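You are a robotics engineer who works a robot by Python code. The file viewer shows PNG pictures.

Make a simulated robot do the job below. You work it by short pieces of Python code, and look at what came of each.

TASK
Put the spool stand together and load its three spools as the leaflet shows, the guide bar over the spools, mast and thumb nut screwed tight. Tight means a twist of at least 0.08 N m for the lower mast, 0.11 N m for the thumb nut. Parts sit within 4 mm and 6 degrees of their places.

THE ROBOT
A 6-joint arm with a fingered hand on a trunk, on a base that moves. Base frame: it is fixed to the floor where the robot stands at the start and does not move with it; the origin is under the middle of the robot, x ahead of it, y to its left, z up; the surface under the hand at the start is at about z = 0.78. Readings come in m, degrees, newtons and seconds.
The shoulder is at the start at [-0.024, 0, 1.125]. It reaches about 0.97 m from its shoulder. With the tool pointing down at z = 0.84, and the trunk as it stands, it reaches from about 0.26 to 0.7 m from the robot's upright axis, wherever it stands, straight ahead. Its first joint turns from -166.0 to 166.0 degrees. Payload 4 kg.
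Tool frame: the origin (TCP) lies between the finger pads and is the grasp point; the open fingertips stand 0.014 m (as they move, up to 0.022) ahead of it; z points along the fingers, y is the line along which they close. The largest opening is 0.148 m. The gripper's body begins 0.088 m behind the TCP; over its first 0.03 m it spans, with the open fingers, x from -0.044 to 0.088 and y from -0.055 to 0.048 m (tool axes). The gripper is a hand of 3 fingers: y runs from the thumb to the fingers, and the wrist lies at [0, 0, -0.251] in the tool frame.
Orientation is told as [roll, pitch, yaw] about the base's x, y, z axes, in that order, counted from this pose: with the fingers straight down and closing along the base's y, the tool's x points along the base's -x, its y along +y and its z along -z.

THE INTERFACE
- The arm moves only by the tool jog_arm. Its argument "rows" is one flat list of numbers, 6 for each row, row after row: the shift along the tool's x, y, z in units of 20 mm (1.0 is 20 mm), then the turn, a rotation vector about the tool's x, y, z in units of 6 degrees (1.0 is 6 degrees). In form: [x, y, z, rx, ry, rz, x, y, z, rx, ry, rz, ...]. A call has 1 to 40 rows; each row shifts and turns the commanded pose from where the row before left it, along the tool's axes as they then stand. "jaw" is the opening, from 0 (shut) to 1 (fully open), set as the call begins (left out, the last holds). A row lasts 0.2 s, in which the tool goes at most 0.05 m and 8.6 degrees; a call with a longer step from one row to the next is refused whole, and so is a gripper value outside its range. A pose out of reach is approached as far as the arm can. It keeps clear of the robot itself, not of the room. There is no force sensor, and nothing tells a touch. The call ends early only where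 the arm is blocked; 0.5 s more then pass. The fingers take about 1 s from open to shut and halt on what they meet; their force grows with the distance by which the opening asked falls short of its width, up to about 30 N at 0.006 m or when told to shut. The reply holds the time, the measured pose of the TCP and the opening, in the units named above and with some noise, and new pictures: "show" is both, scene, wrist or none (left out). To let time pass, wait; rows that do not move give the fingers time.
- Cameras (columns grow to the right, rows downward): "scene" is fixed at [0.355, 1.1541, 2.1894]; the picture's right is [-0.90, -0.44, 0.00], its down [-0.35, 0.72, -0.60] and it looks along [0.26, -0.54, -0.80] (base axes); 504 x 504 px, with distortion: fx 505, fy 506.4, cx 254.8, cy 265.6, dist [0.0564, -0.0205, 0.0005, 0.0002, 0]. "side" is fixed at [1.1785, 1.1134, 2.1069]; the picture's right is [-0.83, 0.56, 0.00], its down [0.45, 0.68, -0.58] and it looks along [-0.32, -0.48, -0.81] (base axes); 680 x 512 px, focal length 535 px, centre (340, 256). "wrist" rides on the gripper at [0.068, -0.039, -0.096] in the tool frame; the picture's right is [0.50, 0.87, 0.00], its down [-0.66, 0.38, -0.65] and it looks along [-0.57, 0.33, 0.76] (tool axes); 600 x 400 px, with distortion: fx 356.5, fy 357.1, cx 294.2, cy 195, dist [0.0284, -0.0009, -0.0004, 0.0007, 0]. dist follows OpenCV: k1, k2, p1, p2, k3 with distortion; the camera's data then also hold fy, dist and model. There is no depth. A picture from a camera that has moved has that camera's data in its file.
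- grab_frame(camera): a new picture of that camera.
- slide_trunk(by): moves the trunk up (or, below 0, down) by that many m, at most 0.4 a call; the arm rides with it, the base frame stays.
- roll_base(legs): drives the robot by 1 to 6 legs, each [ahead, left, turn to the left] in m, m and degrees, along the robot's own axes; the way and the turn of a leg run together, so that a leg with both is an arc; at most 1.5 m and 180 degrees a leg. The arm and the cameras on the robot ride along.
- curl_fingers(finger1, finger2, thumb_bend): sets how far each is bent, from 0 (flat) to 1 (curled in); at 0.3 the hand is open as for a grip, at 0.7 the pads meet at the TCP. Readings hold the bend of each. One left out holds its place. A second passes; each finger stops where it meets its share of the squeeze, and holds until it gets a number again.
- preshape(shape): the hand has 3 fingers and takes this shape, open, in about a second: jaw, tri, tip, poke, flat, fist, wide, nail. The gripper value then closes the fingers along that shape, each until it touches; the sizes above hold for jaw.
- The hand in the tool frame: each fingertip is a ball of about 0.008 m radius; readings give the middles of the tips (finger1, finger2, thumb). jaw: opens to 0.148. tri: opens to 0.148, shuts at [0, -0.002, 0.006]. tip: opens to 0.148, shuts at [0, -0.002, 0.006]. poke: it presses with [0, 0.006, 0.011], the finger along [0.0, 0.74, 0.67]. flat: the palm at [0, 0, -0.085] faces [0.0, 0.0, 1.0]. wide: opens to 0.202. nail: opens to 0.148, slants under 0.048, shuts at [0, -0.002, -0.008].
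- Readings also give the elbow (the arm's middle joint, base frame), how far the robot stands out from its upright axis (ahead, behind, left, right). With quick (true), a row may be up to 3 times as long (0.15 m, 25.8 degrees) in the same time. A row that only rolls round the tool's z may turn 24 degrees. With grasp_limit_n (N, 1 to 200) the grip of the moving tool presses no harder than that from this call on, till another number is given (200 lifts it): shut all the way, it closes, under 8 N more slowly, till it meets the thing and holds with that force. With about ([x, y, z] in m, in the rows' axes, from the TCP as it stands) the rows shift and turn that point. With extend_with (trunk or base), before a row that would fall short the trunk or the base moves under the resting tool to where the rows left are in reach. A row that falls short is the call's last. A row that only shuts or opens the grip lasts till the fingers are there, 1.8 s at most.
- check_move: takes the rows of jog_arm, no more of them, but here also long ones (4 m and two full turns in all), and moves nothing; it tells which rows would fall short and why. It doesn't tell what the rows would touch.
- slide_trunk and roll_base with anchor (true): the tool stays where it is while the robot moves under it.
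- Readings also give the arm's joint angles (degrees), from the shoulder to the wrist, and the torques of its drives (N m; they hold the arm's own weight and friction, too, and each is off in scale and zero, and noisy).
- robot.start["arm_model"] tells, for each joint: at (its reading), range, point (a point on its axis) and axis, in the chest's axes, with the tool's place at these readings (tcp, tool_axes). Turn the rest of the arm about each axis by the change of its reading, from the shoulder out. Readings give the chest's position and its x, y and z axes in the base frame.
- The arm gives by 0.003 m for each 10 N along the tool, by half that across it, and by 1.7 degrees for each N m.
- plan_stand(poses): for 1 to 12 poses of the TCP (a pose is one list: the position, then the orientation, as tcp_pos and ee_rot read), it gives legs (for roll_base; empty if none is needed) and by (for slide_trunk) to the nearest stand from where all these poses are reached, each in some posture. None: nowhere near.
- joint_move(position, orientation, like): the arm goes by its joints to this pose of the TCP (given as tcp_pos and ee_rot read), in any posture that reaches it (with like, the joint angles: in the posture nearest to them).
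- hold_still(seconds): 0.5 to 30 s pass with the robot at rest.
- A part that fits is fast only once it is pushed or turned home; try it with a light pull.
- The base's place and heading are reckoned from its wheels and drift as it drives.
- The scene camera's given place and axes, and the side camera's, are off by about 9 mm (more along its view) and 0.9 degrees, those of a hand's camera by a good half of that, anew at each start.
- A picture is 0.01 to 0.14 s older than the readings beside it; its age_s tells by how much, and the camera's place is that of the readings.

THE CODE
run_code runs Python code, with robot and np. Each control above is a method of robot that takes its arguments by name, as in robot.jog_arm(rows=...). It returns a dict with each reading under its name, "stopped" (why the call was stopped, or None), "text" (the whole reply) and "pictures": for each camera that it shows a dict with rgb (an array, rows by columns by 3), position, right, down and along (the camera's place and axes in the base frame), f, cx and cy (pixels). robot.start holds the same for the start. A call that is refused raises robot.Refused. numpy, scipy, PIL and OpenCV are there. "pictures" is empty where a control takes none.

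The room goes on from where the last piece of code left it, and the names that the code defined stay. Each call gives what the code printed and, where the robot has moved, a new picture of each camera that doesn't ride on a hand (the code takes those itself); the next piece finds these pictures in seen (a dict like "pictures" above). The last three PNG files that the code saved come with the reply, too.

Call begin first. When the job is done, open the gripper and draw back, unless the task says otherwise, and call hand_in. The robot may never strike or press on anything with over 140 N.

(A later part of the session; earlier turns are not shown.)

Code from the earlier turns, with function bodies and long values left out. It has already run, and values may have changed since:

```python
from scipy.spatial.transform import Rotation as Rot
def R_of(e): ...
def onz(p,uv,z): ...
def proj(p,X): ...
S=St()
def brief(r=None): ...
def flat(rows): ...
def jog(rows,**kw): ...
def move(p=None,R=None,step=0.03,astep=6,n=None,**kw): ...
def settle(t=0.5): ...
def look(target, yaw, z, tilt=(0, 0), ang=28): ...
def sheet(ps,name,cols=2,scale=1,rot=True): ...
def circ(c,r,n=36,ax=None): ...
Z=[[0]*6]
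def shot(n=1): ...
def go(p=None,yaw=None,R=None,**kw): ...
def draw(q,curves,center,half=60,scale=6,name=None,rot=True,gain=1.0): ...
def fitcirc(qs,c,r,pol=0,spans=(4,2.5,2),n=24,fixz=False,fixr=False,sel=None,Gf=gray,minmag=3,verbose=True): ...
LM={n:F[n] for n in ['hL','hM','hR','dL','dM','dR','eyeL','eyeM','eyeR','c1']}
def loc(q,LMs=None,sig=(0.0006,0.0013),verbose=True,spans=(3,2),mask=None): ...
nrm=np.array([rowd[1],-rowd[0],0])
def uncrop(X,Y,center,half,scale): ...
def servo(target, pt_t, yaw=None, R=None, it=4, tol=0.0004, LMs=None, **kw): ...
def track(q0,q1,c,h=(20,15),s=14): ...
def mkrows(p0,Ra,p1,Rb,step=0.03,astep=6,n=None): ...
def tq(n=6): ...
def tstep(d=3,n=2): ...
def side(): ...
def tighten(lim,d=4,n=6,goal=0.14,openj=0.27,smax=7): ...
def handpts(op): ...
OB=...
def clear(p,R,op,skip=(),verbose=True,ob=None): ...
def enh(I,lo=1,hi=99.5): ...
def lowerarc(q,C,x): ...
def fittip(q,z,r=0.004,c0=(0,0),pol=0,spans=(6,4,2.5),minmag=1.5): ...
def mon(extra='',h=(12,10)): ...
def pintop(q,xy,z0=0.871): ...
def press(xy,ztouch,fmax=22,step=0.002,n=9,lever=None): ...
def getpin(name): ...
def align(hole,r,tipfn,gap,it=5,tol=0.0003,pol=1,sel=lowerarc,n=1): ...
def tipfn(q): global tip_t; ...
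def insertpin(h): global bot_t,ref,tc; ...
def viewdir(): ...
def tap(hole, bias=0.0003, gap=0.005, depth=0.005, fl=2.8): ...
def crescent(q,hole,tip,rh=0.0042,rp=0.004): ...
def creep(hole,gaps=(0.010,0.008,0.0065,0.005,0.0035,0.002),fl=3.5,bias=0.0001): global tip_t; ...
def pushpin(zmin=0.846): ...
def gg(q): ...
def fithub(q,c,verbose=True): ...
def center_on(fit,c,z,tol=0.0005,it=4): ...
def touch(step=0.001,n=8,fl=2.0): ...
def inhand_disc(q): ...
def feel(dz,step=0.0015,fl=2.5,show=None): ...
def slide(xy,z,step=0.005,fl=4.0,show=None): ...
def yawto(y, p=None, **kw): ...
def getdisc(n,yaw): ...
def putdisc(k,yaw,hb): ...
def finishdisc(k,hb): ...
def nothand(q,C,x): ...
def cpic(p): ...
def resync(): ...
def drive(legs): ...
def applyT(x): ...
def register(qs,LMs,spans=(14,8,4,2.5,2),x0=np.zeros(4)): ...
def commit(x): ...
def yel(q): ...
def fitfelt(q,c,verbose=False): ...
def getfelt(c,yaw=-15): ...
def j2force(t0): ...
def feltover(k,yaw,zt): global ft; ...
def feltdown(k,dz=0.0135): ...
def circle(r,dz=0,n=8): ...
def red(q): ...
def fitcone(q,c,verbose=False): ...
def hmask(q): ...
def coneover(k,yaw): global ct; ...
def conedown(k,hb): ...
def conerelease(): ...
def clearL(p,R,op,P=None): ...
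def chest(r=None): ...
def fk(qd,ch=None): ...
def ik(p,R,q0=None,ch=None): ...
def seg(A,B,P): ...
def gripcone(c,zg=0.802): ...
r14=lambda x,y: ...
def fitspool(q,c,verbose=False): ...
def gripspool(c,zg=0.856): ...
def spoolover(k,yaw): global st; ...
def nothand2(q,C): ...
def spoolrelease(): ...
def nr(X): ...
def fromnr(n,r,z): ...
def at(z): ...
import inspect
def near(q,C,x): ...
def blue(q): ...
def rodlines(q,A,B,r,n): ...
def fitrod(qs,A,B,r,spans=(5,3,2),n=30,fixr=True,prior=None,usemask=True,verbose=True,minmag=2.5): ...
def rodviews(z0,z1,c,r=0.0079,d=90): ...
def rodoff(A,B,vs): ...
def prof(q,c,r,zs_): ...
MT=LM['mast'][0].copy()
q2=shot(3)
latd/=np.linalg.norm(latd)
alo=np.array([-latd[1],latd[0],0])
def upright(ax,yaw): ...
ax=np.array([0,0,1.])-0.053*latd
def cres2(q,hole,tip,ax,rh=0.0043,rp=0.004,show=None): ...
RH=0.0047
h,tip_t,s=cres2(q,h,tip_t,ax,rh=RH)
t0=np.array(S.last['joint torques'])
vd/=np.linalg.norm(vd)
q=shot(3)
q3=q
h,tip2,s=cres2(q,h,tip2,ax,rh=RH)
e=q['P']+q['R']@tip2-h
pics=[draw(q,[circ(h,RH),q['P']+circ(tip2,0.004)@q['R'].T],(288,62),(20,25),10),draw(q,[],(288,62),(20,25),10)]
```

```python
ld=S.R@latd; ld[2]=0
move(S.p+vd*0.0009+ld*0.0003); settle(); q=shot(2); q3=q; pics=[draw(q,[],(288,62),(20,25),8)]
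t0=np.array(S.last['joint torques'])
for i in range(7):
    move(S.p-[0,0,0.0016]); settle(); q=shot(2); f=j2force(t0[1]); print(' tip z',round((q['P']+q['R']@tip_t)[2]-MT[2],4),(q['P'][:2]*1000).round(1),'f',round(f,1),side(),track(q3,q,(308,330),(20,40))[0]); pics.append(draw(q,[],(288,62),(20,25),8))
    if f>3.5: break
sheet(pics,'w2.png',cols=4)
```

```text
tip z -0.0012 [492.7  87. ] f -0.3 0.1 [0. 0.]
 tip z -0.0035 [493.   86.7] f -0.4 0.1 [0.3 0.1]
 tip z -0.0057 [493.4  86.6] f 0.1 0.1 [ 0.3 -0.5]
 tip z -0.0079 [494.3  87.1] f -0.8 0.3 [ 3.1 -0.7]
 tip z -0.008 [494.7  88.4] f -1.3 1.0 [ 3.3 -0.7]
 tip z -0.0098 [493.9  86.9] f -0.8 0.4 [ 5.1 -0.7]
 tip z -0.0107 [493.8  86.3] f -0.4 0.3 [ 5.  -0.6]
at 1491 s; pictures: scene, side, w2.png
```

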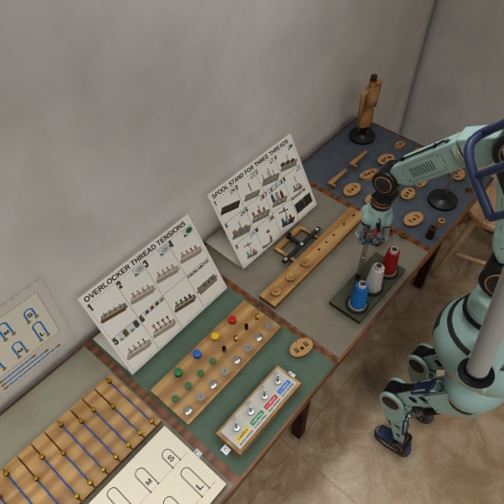

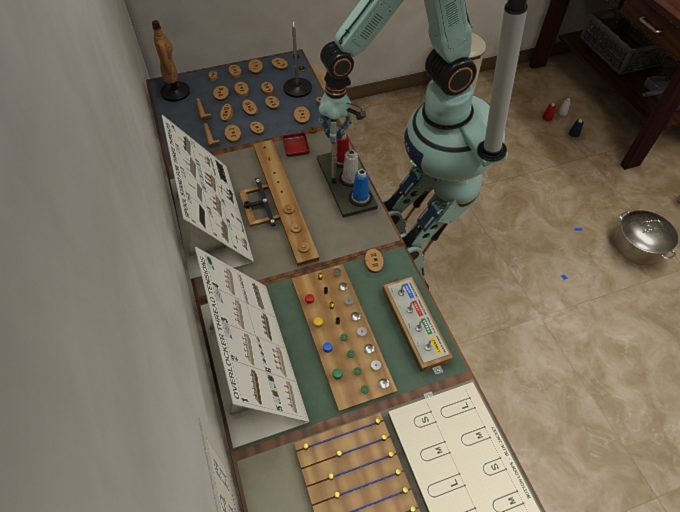

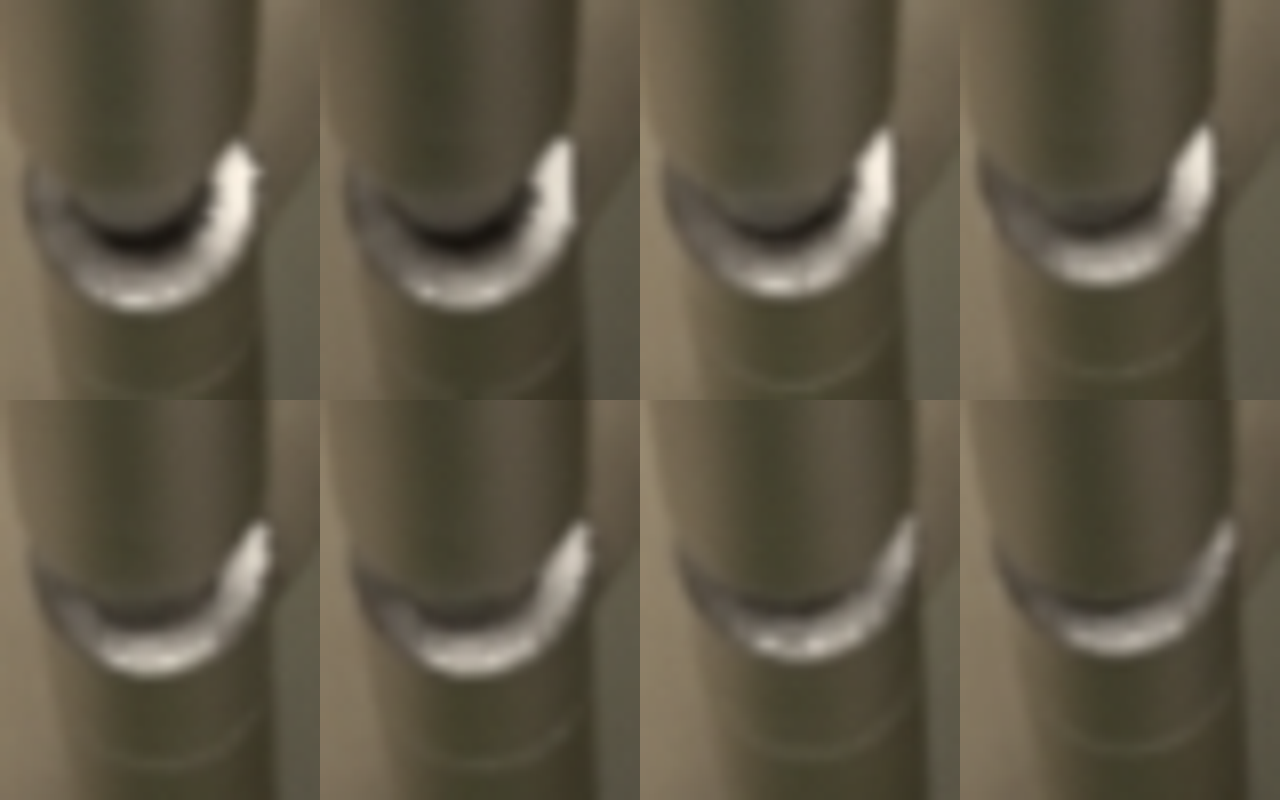

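```python
move(S.p+[0.001,0.0004,-0.0008]); move(S.p+[0.001,0.0004,-0.0008]); pics=[]
for i in range(8):
    move(S.p-[0,0,0.0016]); settle(); q=shot(2); f=j2force(t0[1]); print(' tip z',round((q['P']+q['R']@tip_t)[2]-MT[2],4),(q['P'][:2]*1000).round(1),'f',round(f,1),side(),track(q3,q,(308,330),(20,40),s=20)[0]); pics.append(draw(q,[],(288,66),(20,25),8))
    if f>7: break
sheet(pics,'w2.png',cols=4); sheet([q],'w.png',cols=1)
```

```text
tip z -0.0136 [495.7  88.4] f -1.1 0.8 [11.4 -2. ]
 tip z -0.0166 [496.2  88.2] f -1.8 0.8 [15.  -2.9]
 tip z -0.0179 [496.3  88.9] f -1.4 0.8 [13.7 -2.8]
 tip z -0.0181 [496.2  88.3] f -0.8 0.7 [12.  -2.5]
 tip z -0.0193 [496.2  87.5] f 1.3 0.7 [10.8 -0.2]
 tip z -0.0196 [496.1  87. ] f 7.9 1.1 [11.   2.5]
at 1500 s; pictures: scene, side, w2.png, w.png
```

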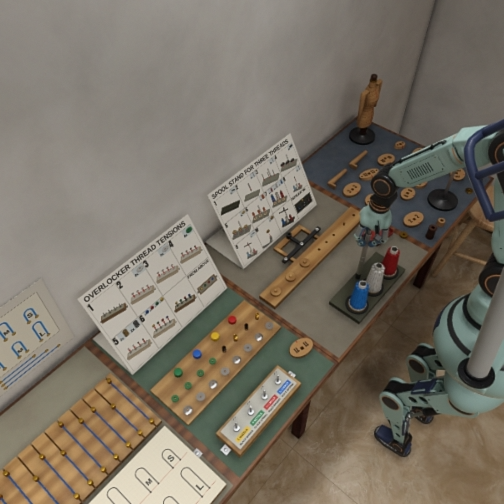

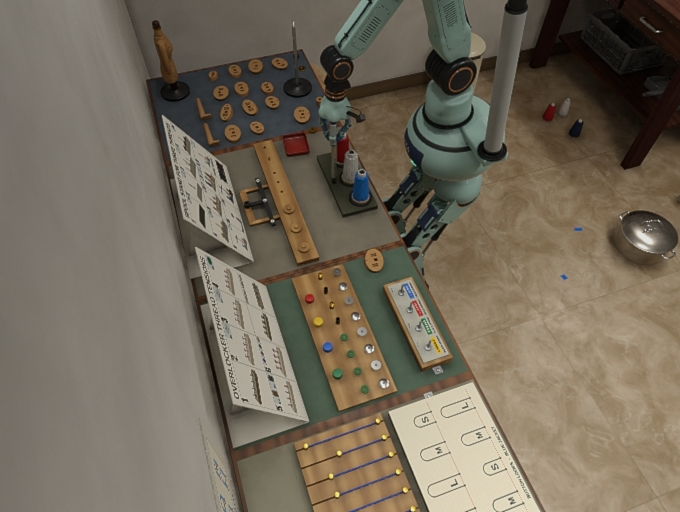

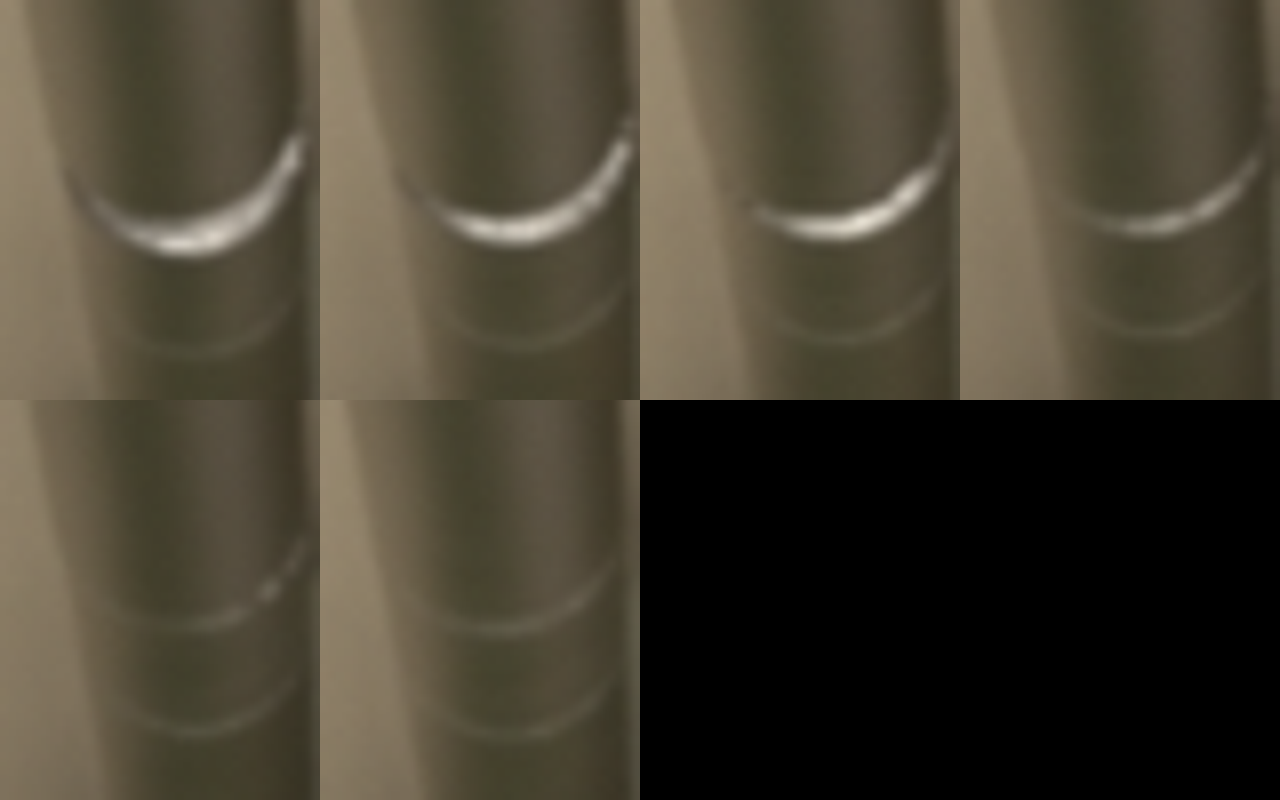

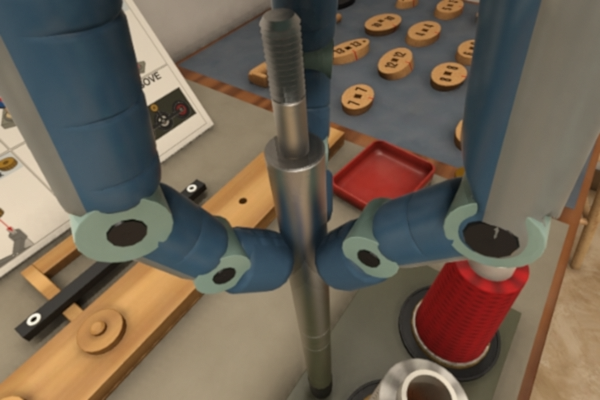

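```python
pics=[]; q4=q
for dz in(-0.0012,-0.0012,0.0024,0.0024,0.0014,0.0014,0.0012):
    move(S.p+[0,0,dz]); settle(); q=shot(2); f=j2force(t0[1]); print(dz,' z',q['P'].round(4),'f',round(f,1),side(),track(q4,q,(316,330),(20,40),s=20)[0]); pics.append(draw(q,[],(284,66),(20,25),8))
sheet(pics,'w2.png',cols=4)
```

```text
-0.0012  z [0.4963 0.0874 0.9963] f 6.5 2.6 [-1.3  0.4]
-0.0012  z [0.4961 0.0876 0.9952] f 13.1 2.3 [-1.5  1.5]
0.0024  z [0.496  0.0875 0.9954] f 8.7 1.9 [-1.5  0.4]
0.0024  z [0.4961 0.0874 0.9964] f 0.2 2.3 [-2.6 -1.2]
0.0014  z [0.4959 0.0873 0.9965] f -0.9 0.8 [-2.3 -1.4]
0.0014  z [0.4963 0.0866 0.9968] f -8.0 1.3 [-2.7 -3.4]
0.0012  z [0.4964 0.0865 0.9973] f -10.3 1.7 [-2.  -0.4]
at 1508 s; pictures: scene, side, w2.png
```

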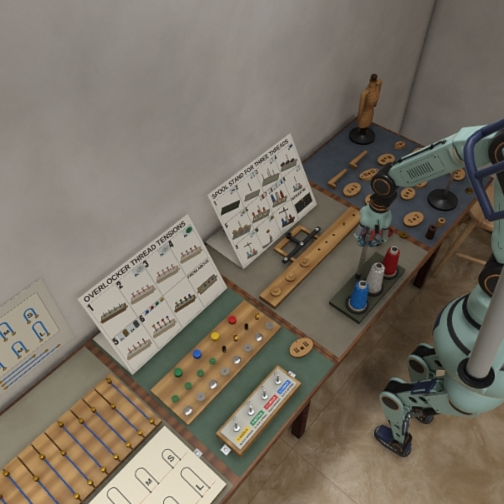

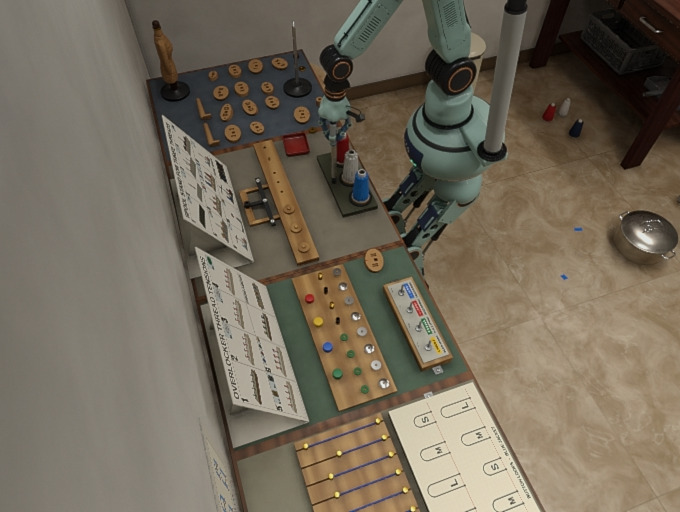

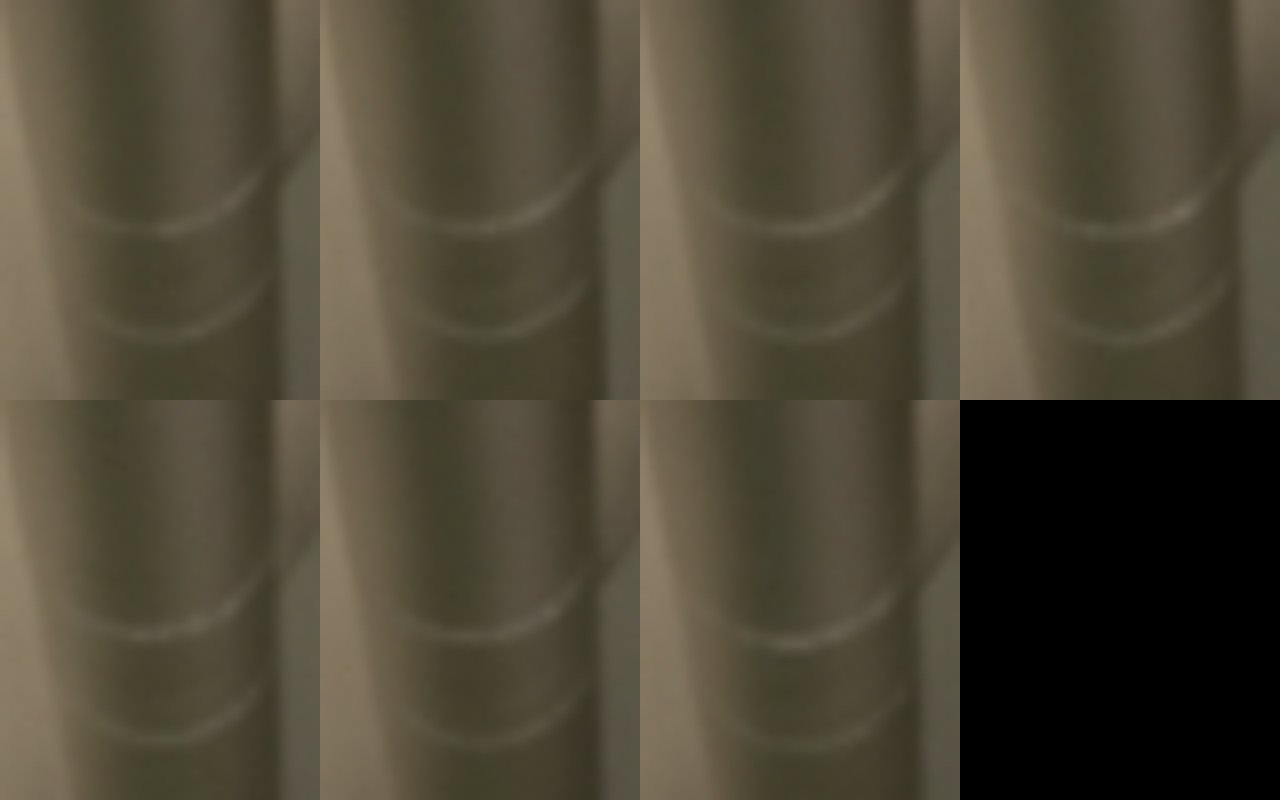

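```python
move(S.p-[0,0,0.003]); settle(); print(j2force(t0[1])); jog(Z*3,jaw=0.3); settle()
LM.pop('mast'); OB['mast']=(MT[:2],0.008,0.008,0.8,1.031); OB['stud']=(MT[:2],0.004,0.004,1.03,1.064)
resync(); go(np.r_[MT[:2],0.999],yaw=-100,astep=1.5,step=0.005)
vs=[]
for yaw in(-100,-10,80):
    yawto(yaw); settle(); vs.append(loc(shot(2)))
A,B,_=fitrod(vs,np.r_[MT[:2],0.925],np.r_[MT[:2],1.025],0.0079,spans=(6,4,2.5),usemask=False)
A2,B2,_=fitrod(vs,np.r_[MT[:2],1.034],np.r_[MT[:2],1.058],0.004,spans=(8,4,2.5),usemask=False)
sh=fitcirc(vs,np.r_[B[:2],1.031],0.0079,pol=0,spans=(4,3,2),n=36,fixr=True)
tp=fitcirc(vs,np.r_[B2[:2],1.063],0.003,pol=0,spans=(5,3,2),n=24)
sheet([draw(j,rodlines(j,A,B,0.0079,20)+[circ(sh[:3],0.0079),circ(tp[:3],tp[3],16)],(294,200),(100,200),2) for j in vs],'w.png',cols=3)
```

```text
-4.782139352041082
  loc ['eyeL', 'eyeR'] [ 0.12 -0.01 -0.33] [-0.02  0.02  0.04] rms 0.27
  loc ['eyeL', 'eyeM', 'TL'] [ 0.68 -0.44 -0.76] [-0.02  0.02 -0.03] rms 0.17
  no landmarks
  rod [0.4962 0.0875 0.4964 0.0878 0.0079] rms 0.73 n 166
  rod [0.4957 0.0876 0.4965 0.0871 0.004 ] rms 1.14 n 149
  circle [0.4964 0.0875 1.0322 0.0079] rms px 0.82 n 85
  circle [0.4961 0.0865 1.0629 0.0032] rms px 0.98 n 49
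at 1519 s; pictures: scene, side, w.png
```

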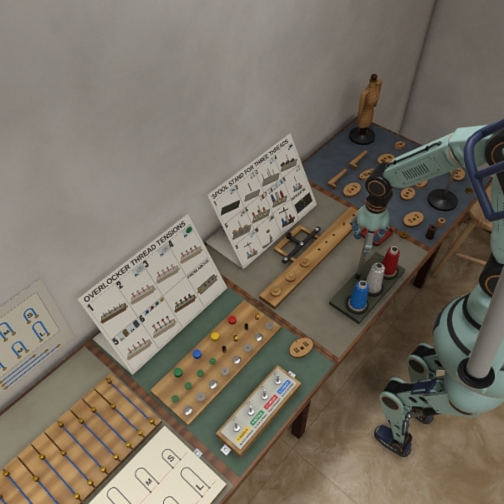

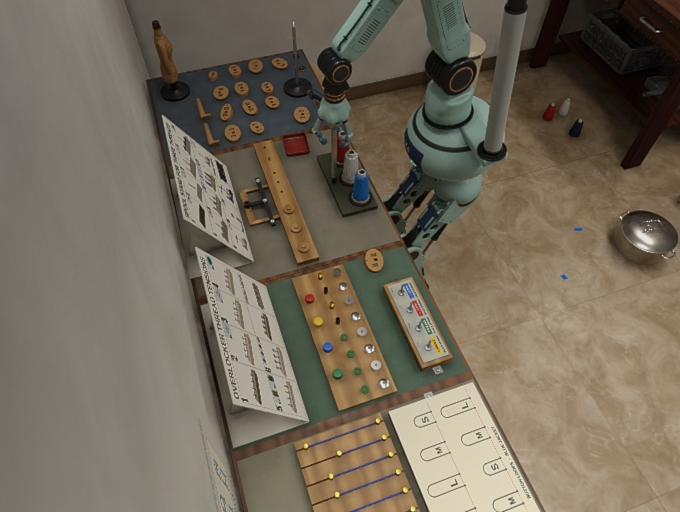

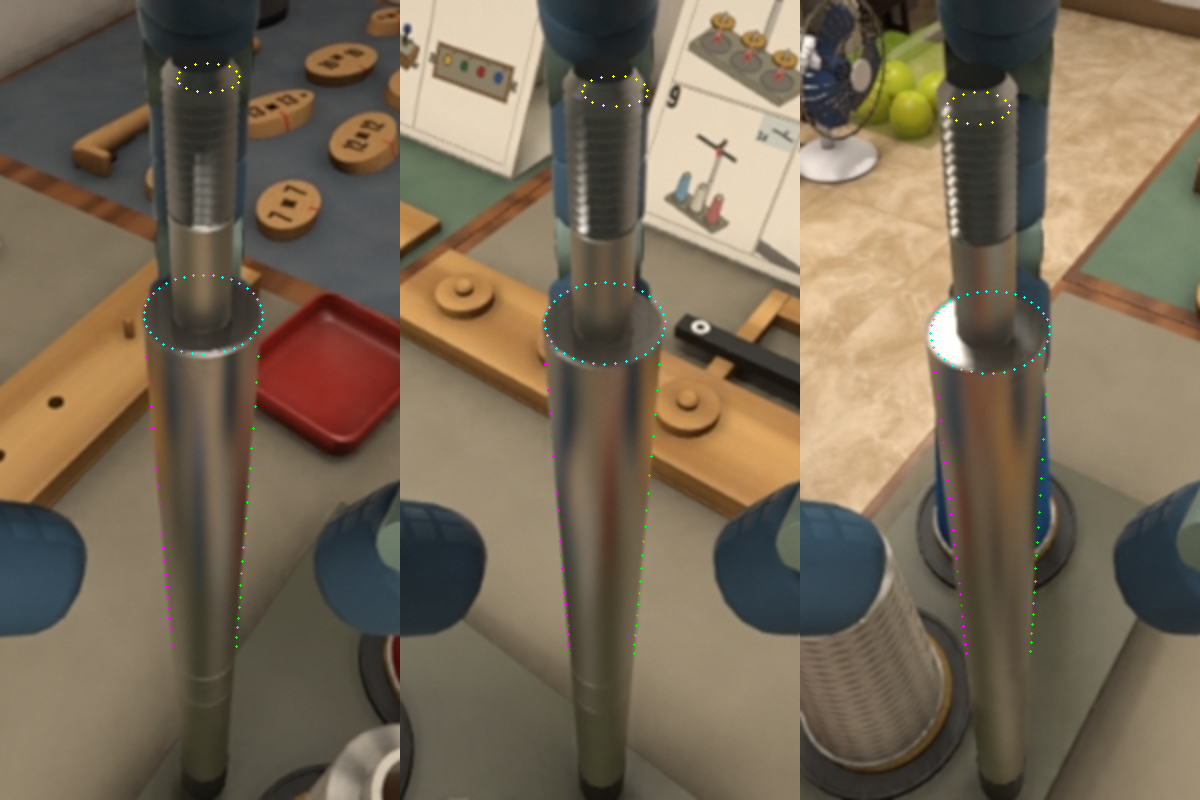

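```python
MX=np.array([0.4964,0.0876]); OB['stud']=(MX,0.004,0.004,1.03,1.066)
move(S.p+[0,0,0.13],step=0.015); yawto(-45); jog(Z*3,jaw=1.0)
go([0.60,0.03,1.13],step=0.025)
bq=[]
for yaw,z,ang,tg in((-45,0.93,30,[0.745,0.024,0.80]),(-100,0.95,28,[0.745,0.024,0.80]),(10,0.95,28,[0.745,0.024,0.80])):
    p,R=look(np.array(tg),yaw,z,ang=ang); print(p,ik(p,R)[0].round(),'leaflet',clearL(p,R,0.148)); clear(p,R,0.148)
```

```text
[0.6955 0.0364 0.9297] [ -5.  38.   0.  82.  -1.  52. -56.] leaflet 96
  clear mm {}
[0.7267 0.0719 0.9497] [-9. 40.  0. 74. -1. 58.  3.] leaflet 119
  clear mm {}
[ 0.7063 -0.0096  0.9497] [  -1.   39.    0.   75.   -0.   58. -115.] leaflet 117
  clear mm {}
at 1529 s; pictures: scene, side
```

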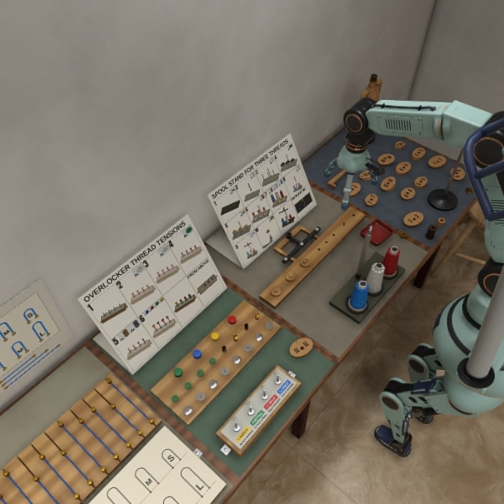

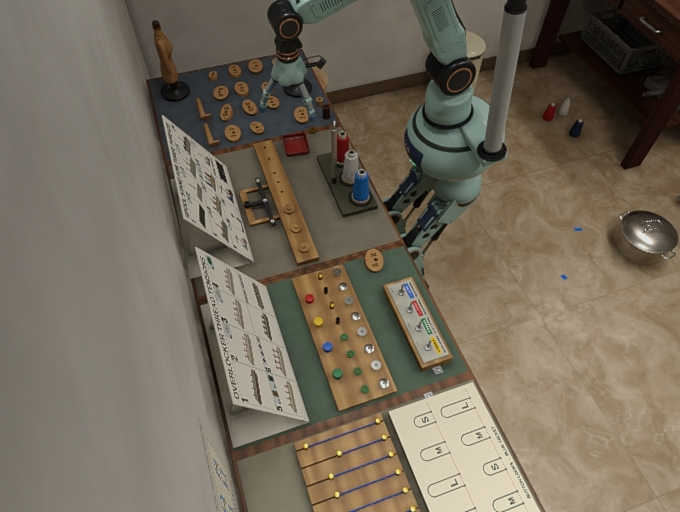

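```python
def armclear(p,R):
    R=R_of((0,0,R)) if np.ndim(R)==0 else R
    qd,e=ik(S.TR.T@(np.array(p)-S.Tt),S.TR.T@R); P,Rr,J=fk(qd); J=J@S.TR.T+S.Tt
    pts=[J[1],J[3],J[5]]; M=np.c_[np.tile(MX,(10,1)),np.linspace(0.9,1.07,10)]; out=[]
    for a,b in zip(pts,pts[1:]):
        L=a+np.linspace(0,1,40)[:,None]*(b-a); out.append(round(float(np.linalg.norm(L[:,None]-M[None],axis=2).min()),3))
    return qd.round(),round(e,4),out,J[3].round(2),J[5].round(2)
for p in([0.6955,0.036,0.93],[0.73,0.03,0.80],[0.76,0.02,0.80],[0.784,0.014,0.81]): print(armclear(p,-45))
print(S.last['elbow'] if 'elbow' in S.last else [k for k in S.last])
```

```text
(array([ -4.,  37.,   0.,  84.,  -1.,  52., -56.]), np.float64(0.0), [0.286, 0.203], array([0.41, 0.09, 1.37]), array([0.7 , 0.04, 1.18]))
(array([ -4.,  55.,   0.,  73.,  -1.,  45., -56.]), np.float64(0.0), [0.196, 0.136], array([0.46, 0.08, 1.27]), array([0.73, 0.03, 1.05]))
(array([ -4.,  59.,   0.,  62.,  -1.,  51., -56.]), np.float64(0.0), [0.168, 0.132], array([0.47, 0.08, 1.24]), array([0.76, 0.02, 1.05]))
(array([ -4.,  63.,   0.,  52.,  -1.,  57., -57.]), np.float64(0.0), [0.146, 0.125], array([0.48, 0.08, 1.22]), array([0.78, 0.01, 1.06]))
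[0.2657, 0.1077, 1.4681]
at 1529 s; pictures: none, as the robot has not moved
```

```python
go([0.6955,0.0364,1.05],step=0.025)
for yaw,z,ang,tg in((-45,0.90,33,[0.745,0.024,0.80]),(-105,0.93,28,[0.745,0.024,0.80]),(15,0.93,28,[0.745,0.024,0.80])):
    p,R=look(np.array(tg),yaw,z,ang=ang); print(clearL(p,R,0.148))
    yawto(yaw,np.r_[p[:2],0.95],step=0.02); go(p,step=0.015); settle(); bq.append(loc(shot(3)))
sheet([draw(j,[],(300,200),(300,200),1,gain=1.3) for j in bq],'w.png',cols=2)
draw(bq[0],[],np.array([0.745,0.024,0.80]),(200,100),4,'w2.png',gain=1.6)
```

```text
79
  loc ['eyeL', 'eyeM', 'eyeR'] [ 0.53 -0.97 -0.68] [-0.03 -0.01  0.01] rms 0.18
106
  loc ['eyeM', 'eyeR'] [ 0.67  0.09 -0.59] [ 0.03 -0.02  0.02] rms 0.25
104
  loc ['eyeL', 'eyeM'] [ 0.11 -0.14 -0.19] [-0.02 -0.   -0.01] rms 0.2
at 1542 s; pictures: scene, side, w.png, w2.png
```

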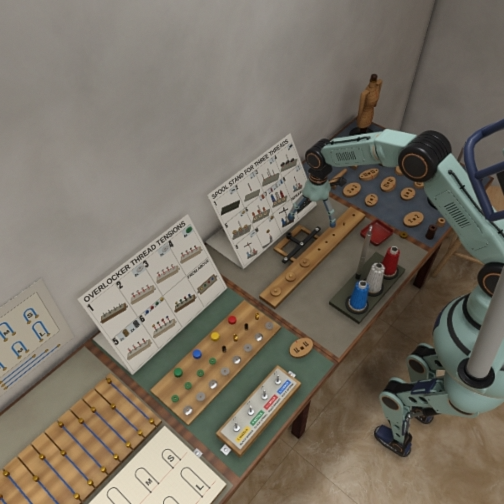

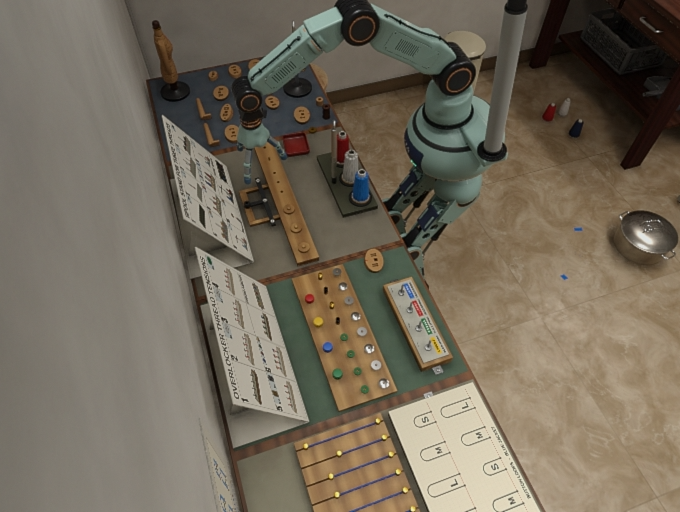

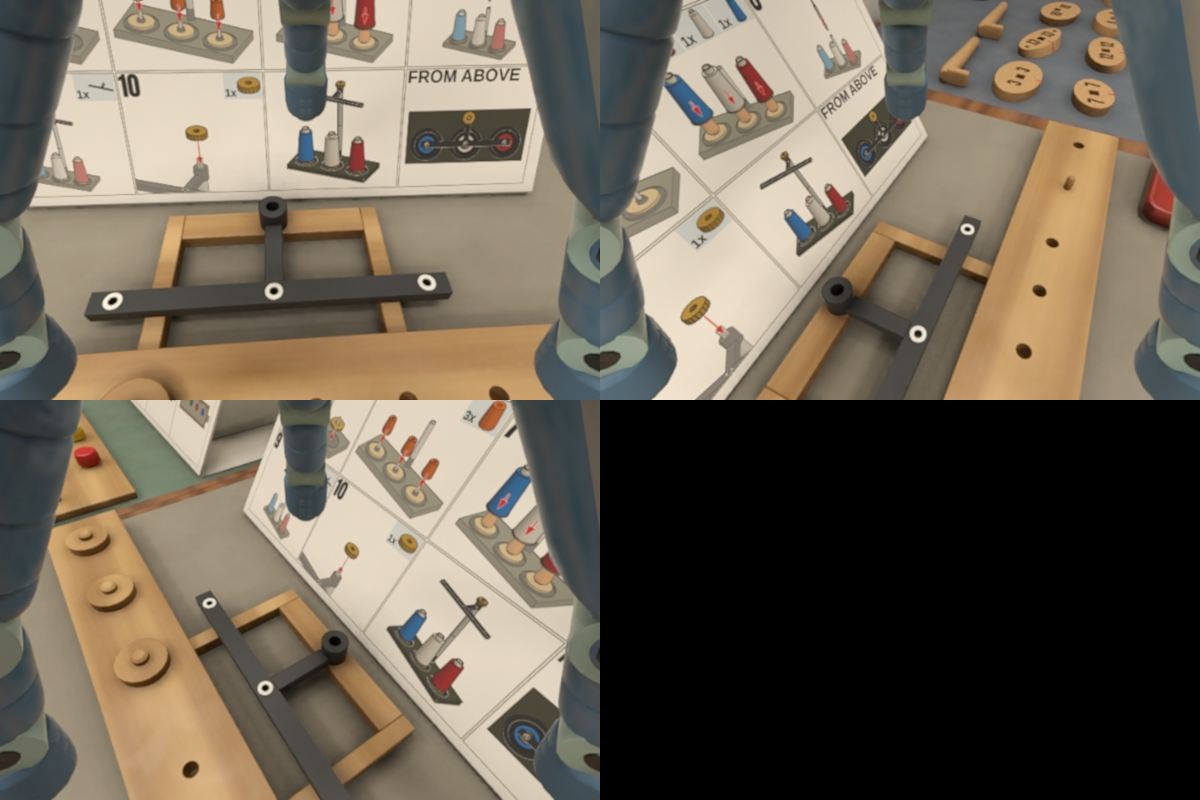

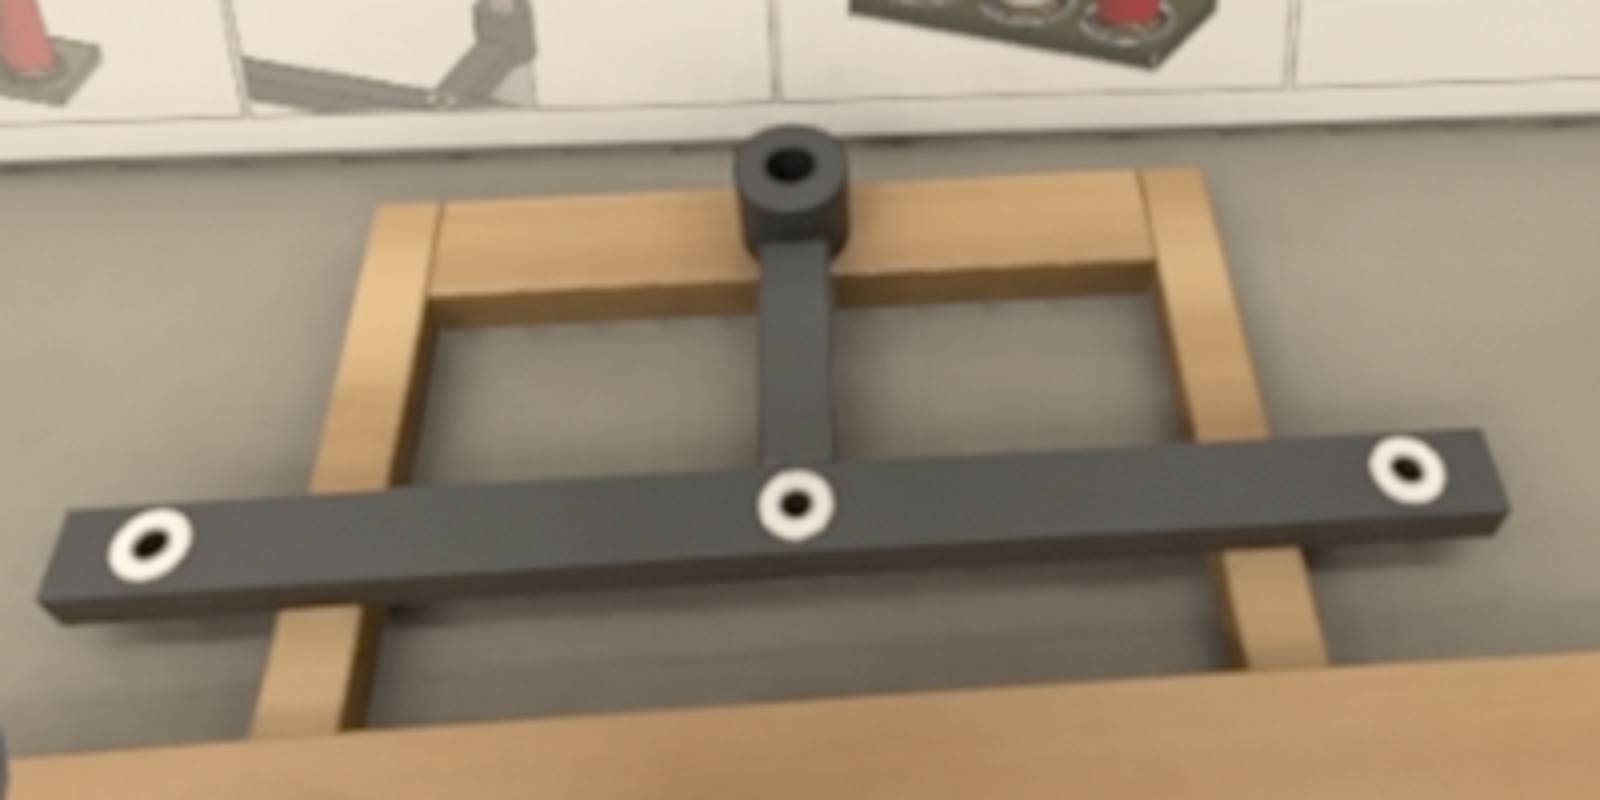

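```python
eye={}
for k in 'LMR':
    eye[k]=fitcirc(bq,LM['eye'+k][0],0.0056,pol=-1,spans=(3,2),n=24)
hub=fitcirc(bq,np.array([0.784,0.014,0.810]),0.0045,pol=1,spans=(4,3,2),n=24,minmag=2)
hubo=fitcirc(bq,hub[:3],0.009,pol=0,spans=(3,2),n=36,minmag=2,fixz=True)
print(nr(hub[:3]),[nr(eye[k][:3]) for k in 'LMR'])
c=proj(bq[0],np.array([0.745,0.024,0.80]))[0]
U=lambda X,Y:uncrop(X,Y,c,(200,100),4)
for nm,X,Y,z in(('bar back-left top',68,512,0.802),('front-left top',38,600,0.802),('back-right top',1480,429,0.802),('front-right top',1509,510,0.802),('front-left bot',63,624,0.794),('front-right bot',1493,533,0.794),('arm L',762,460,0.802),('arm R',833,458,0.802),('rack edge',800,697,0.800),('frame in',700,283,0.7925),('frame in bot',700,315,0.7805),('frame back',700,190,0.7925),('leaflet',700,150,0.7805)):
    print(nm,np.round(nr(onz(bq[0],U(X,Y),z)),4))
sheet([draw(j,[circ(hub[:3],hub[3],16),circ(hubo[:3],hubo[3],24)],hub[:3],(35,35),8,gain=1.8) for j in bq],'w.png',cols=3)
```

```text
circle [0.75   0.1181 0.8024 0.0054] rms px 0.13 n 48
  circle [0.7265 0.029  0.8022 0.0054] rms px 0.08 n 72
  circle [ 0.7027 -0.06    0.8027  0.0054] rms px 0.11 n 48
  circle [0.7838 0.0138 0.8104 0.0042] rms px 0.13 n 72
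  circle [0.7838 0.0138 0.8104 0.0099] rms px 0.43 n 108
[0.7527 0.219  0.8104] [array([0.6927, 0.3108, 0.8024]), array([0.6934, 0.2186, 0.8022]), array([0.6938, 0.1265, 0.8027])]
bar back-left top [0.6988 0.3243 0.802 ]
front-left top [0.6855 0.324  0.802 ]
back-right top [0.7005 0.1131 0.802 ]
front-right top [0.6869 0.1132 0.802 ]
front-left bot [0.6854 0.324  0.794 ]
front-right bot [0.6872 0.113  0.794 ]
arm L [0.7011 0.2238 0.802 ]
arm R [0.7009 0.213  0.802 ]
rack edge [0.6659 0.2182 0.8   ]
frame in [0.7417 0.2358 0.7925]
frame in bot [0.7434 0.2372 0.7805]
frame back [0.7629 0.2367 0.7925]
leaflet [0.7834 0.2388 0.7805]
at 1542 s; pictures: w.png
```

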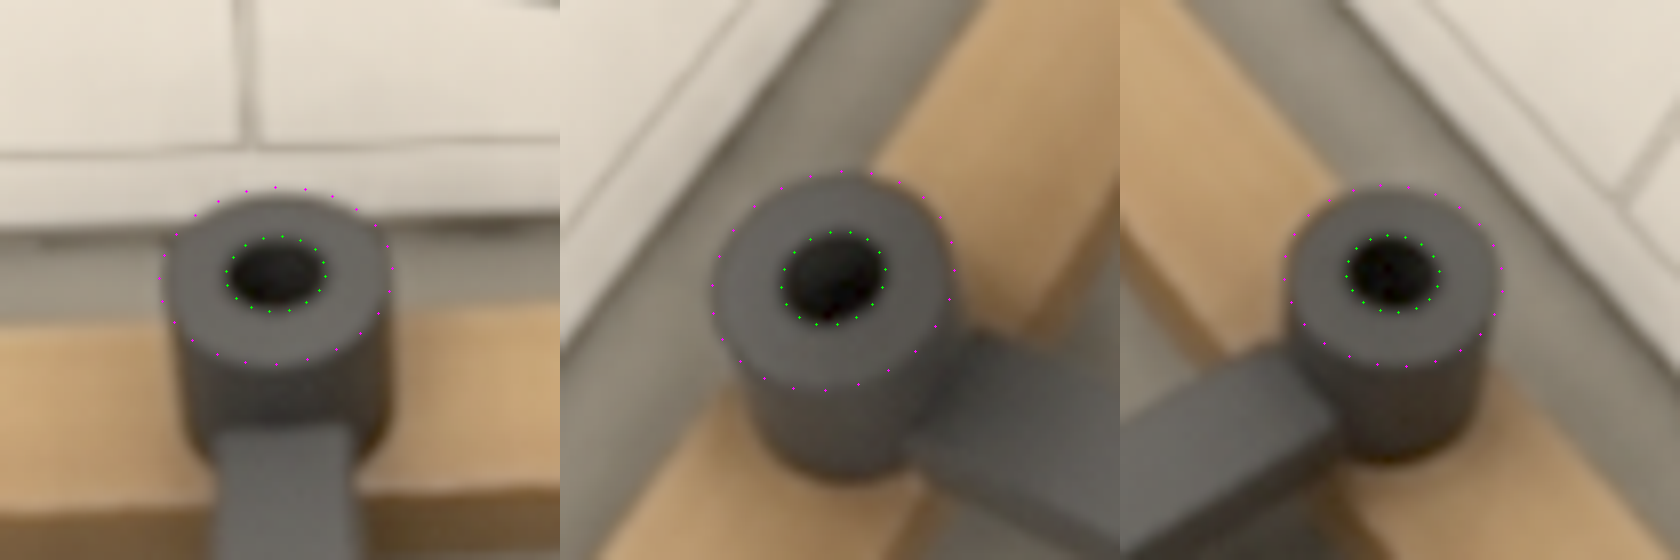

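```python
for k in 'LMR': LM['eye'+k]=[eye[k][:3].copy(),0.0054,-1]
LM['hub']=[hub[:3].copy(),0.0042,1]
jog(Z*4,jaw=0.21,grasp_limit_n=12); print(S.last['fingertips'],S.last['opening'])
th=np.array(S.last['fingertips'][2]); th=np.array([0,-0.0235,0.0058])
tgt=fromnr(0.6770,0.2186,0.799); print(tgt)
yawto(-105,np.r_[(tgt+nrm3*0.0235 if 'nrm3' in globals() else tgt+np.r_[nrm[:2],0]*0.0235)[:2],0.90],step=0.02)
print('leaflet',clearL(np.r_[(S.p+S.off)[:2],0.805],-105,0.031),armclear(np.r_[(S.p+S.off)[:2],0.805],-105))
q=servo(tgt+[0,0,0.022],th,step=0.012,it=4,tol=0.0005); print(S.last['fingertips'])
def barpts():
    P=[fromnr(n,r,0.802) for n in(0.6864,0.7004) for r in np.linspace(0.113,0.324,40)]; return np.array(P)
rack=np.array([fromnr(0.666,r,0.800) for r in np.linspace(0.1,0.32,50)])
tipsW=lambda q:q['P']+np.array(S.last['fingertips'])@q['R'].T
print([nr(t).round(4) for t in tipsW(q)])
draw(q,[barpts(),rack]+[circ(np.r_[t[:2],0.800],0.008) for t in tipsW(q)],(300,200),(300,200),2,'w.png',gain=1.3)
```

```text
[[0.0198, 0.0117, 0.0061], [-0.0204, 0.0108, 0.0058], [0.0003, -0.0236, 0.0061]] 0.0303
[0.7106 0.0333 0.799 ]
leaflet 62 (array([-4., 55.,  0., 72., -1., 46.,  4.]), np.float64(0.0), [0.196, 0.139], array([0.46, 0.08, 1.27]), array([0.73, 0.03, 1.06]))
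  loc ['eyeM', 'eyeR'] [ 0.47  0.72 -1.18] [ 0.02 -0.01 -0.  ] rms 0.16
 err mm [ -4.68 -15.96  -0.65]
  loc ['eyeM', 'eyeR'] [ 1.09 -0.05 -0.78] [ 0.03 -0.01 -0.  ] rms 0.18
 err mm [-0.08 -4.86 -0.92]
  loc ['eyeM', 'eyeR', 'hub'] [ 0.53 -0.27 -1.3 ] [-0.01  0.03 -0.  ] rms 0.28
 err mm [ 0.87 -2.31 -0.18]
  loc ['eyeM', 'eyeR', 'hub'] [ 1.3   0.12 -1.47] [-0.    0.02  0.01] rms 0.22
 err mm [ 0.91 -0.14 -0.27]
[[0.0198, 0.0117, 0.0061], [-0.0204, 0.0108, 0.0058], [0.0003, -0.0236, 0.0061]]
[array([0.7143, 0.2362, 0.82  ]), array([0.7108, 0.1961, 0.821 ]), array([0.6778, 0.219 , 0.8204])]
at 1554 s; pictures: scene, side, w.png
```

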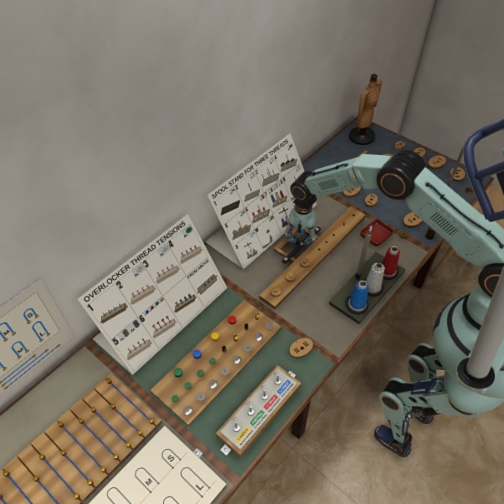

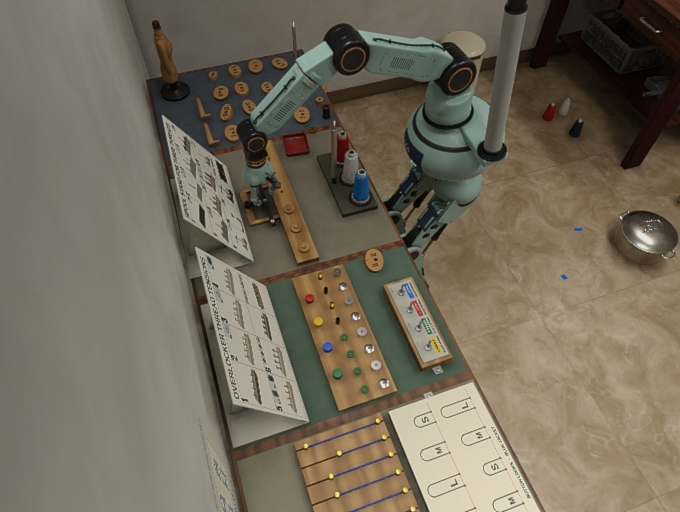

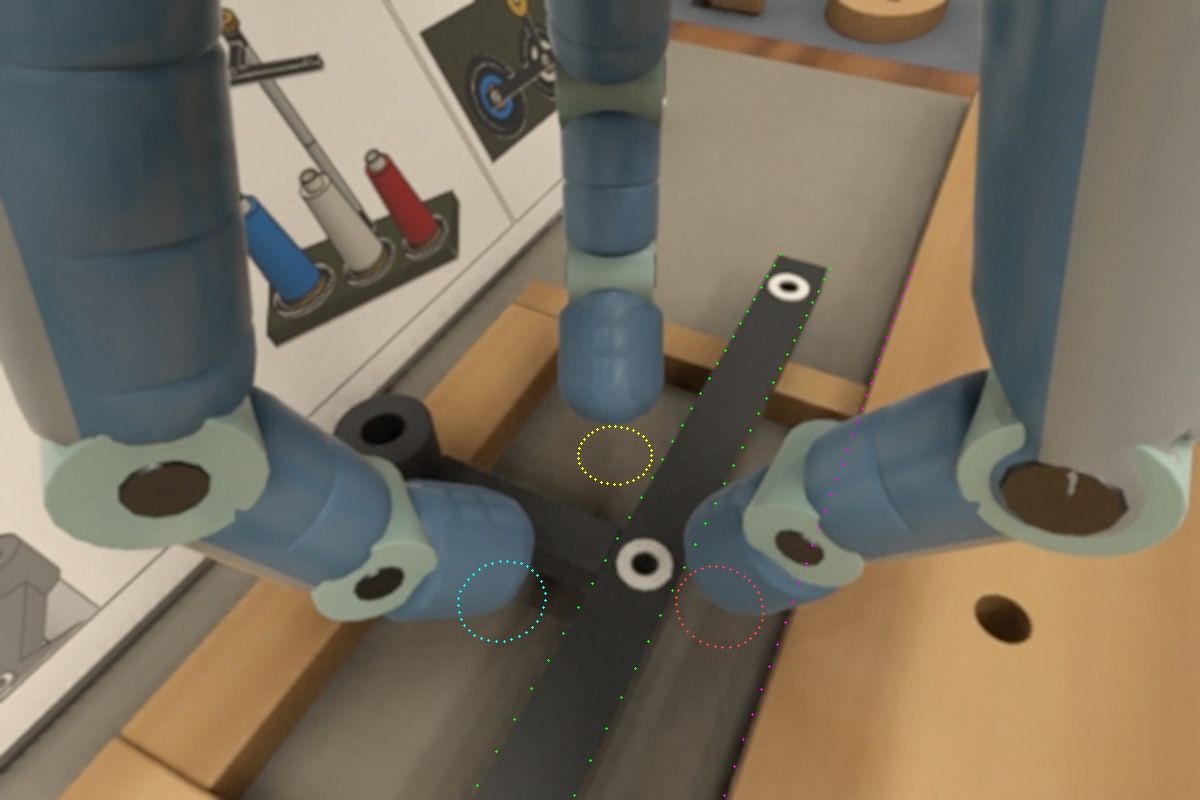

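```python
brief(); print(np.degrees(Rot.from_matrix(q['R']@S.R.T).as_rotvec()).round(2),S.off,S.last['robot x, y, heading'],S.last['chest position'])
for j in bq+vs: print(j['r']['ee_rot'],j['r']['tcp_pos'],j['r']['robot x, y, heading'],j['r']['chest position'])
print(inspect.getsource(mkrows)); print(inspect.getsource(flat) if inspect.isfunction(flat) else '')
```

```text
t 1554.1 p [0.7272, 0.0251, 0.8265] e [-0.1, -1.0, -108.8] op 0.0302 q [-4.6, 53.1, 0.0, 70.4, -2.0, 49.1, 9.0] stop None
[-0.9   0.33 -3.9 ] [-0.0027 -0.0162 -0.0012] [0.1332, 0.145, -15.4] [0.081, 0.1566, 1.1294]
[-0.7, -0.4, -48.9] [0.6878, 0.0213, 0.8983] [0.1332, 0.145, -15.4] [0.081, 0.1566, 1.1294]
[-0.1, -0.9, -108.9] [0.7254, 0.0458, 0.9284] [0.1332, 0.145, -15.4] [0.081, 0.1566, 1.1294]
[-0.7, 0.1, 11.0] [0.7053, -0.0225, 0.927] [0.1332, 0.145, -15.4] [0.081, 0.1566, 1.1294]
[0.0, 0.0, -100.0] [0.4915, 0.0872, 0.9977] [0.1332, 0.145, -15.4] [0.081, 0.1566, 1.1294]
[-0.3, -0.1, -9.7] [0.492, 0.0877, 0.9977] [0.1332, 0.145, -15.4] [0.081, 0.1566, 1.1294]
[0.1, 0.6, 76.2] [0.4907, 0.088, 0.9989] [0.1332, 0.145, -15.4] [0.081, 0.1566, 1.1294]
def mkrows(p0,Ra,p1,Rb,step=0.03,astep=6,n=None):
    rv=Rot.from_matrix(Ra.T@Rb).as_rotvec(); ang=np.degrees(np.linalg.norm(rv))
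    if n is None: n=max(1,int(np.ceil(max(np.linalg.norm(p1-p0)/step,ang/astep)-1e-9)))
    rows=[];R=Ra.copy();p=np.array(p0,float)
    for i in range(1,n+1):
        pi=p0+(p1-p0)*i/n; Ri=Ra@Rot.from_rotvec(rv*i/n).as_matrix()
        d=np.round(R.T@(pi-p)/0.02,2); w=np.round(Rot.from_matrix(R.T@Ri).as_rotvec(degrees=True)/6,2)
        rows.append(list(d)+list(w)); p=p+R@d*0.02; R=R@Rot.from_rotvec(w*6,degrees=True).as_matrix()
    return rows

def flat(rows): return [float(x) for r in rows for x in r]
at 1554 s; pictures: none, as the robot has not moved
```

```python
resync(); S.yaw=-105
q=servo(tgt+[0,0,0.020],th,yaw=-105,step=0.012,it=4,tol=0.0004); brief()
print([nr(t).round(4) for t in tipsW(q)],np.degrees(Rot.from_matrix(q['R']@S.R.T).as_rotvec()).round(2))
draw(q,[barpts(),rack]+[circ(np.r_[t[:2],0.800],0.008) for t in tipsW(q)],(300,160),(150,120),4,'w.png',gain=1.3)
```

```text
loc ['eyeM', 'eyeR', 'hub'] [ 0.43  0.21 -1.46] [-0.02  0.03  0.01] rms 0.23
 err mm [ 0.99  0.89 -1.37]
  loc ['eyeM', 'eyeR', 'hub'] [ 0.73 -0.66 -1.77] [-0.02  0.04  0.01] rms 0.27
 err mm [ 0.02  0.54 -0.17]
  loc ['eyeM', 'eyeR', 'hub'] [ 0.73 -0.67 -1.79] [-0.02  0.04  0.01] rms 0.27
 err mm [ 0.02  0.53 -0.19]
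  loc ['eyeM', 'eyeR', 'hub'] [ 0.71 -1.36 -0.58] [-0.02  0.04  0.03] rms 0.26
 err mm [-0.44 -0.87 -0.29]
t 1558.3 p [0.7262, 0.0273, 0.8245] e [0.0, 0.3, -104.9] op 0.0302 q [-4.2, 53.1, 0.0, 71.0, -0.4, 48.4, 3.8] stop None
[array([0.712 , 0.2375, 0.8185]), array([0.7112, 0.1973, 0.8186]), array([0.6767, 0.2179, 0.8184])] [ 0.27 -0.08 -0.1 ]
at 1558 s; pictures: scene, side, w.png
```

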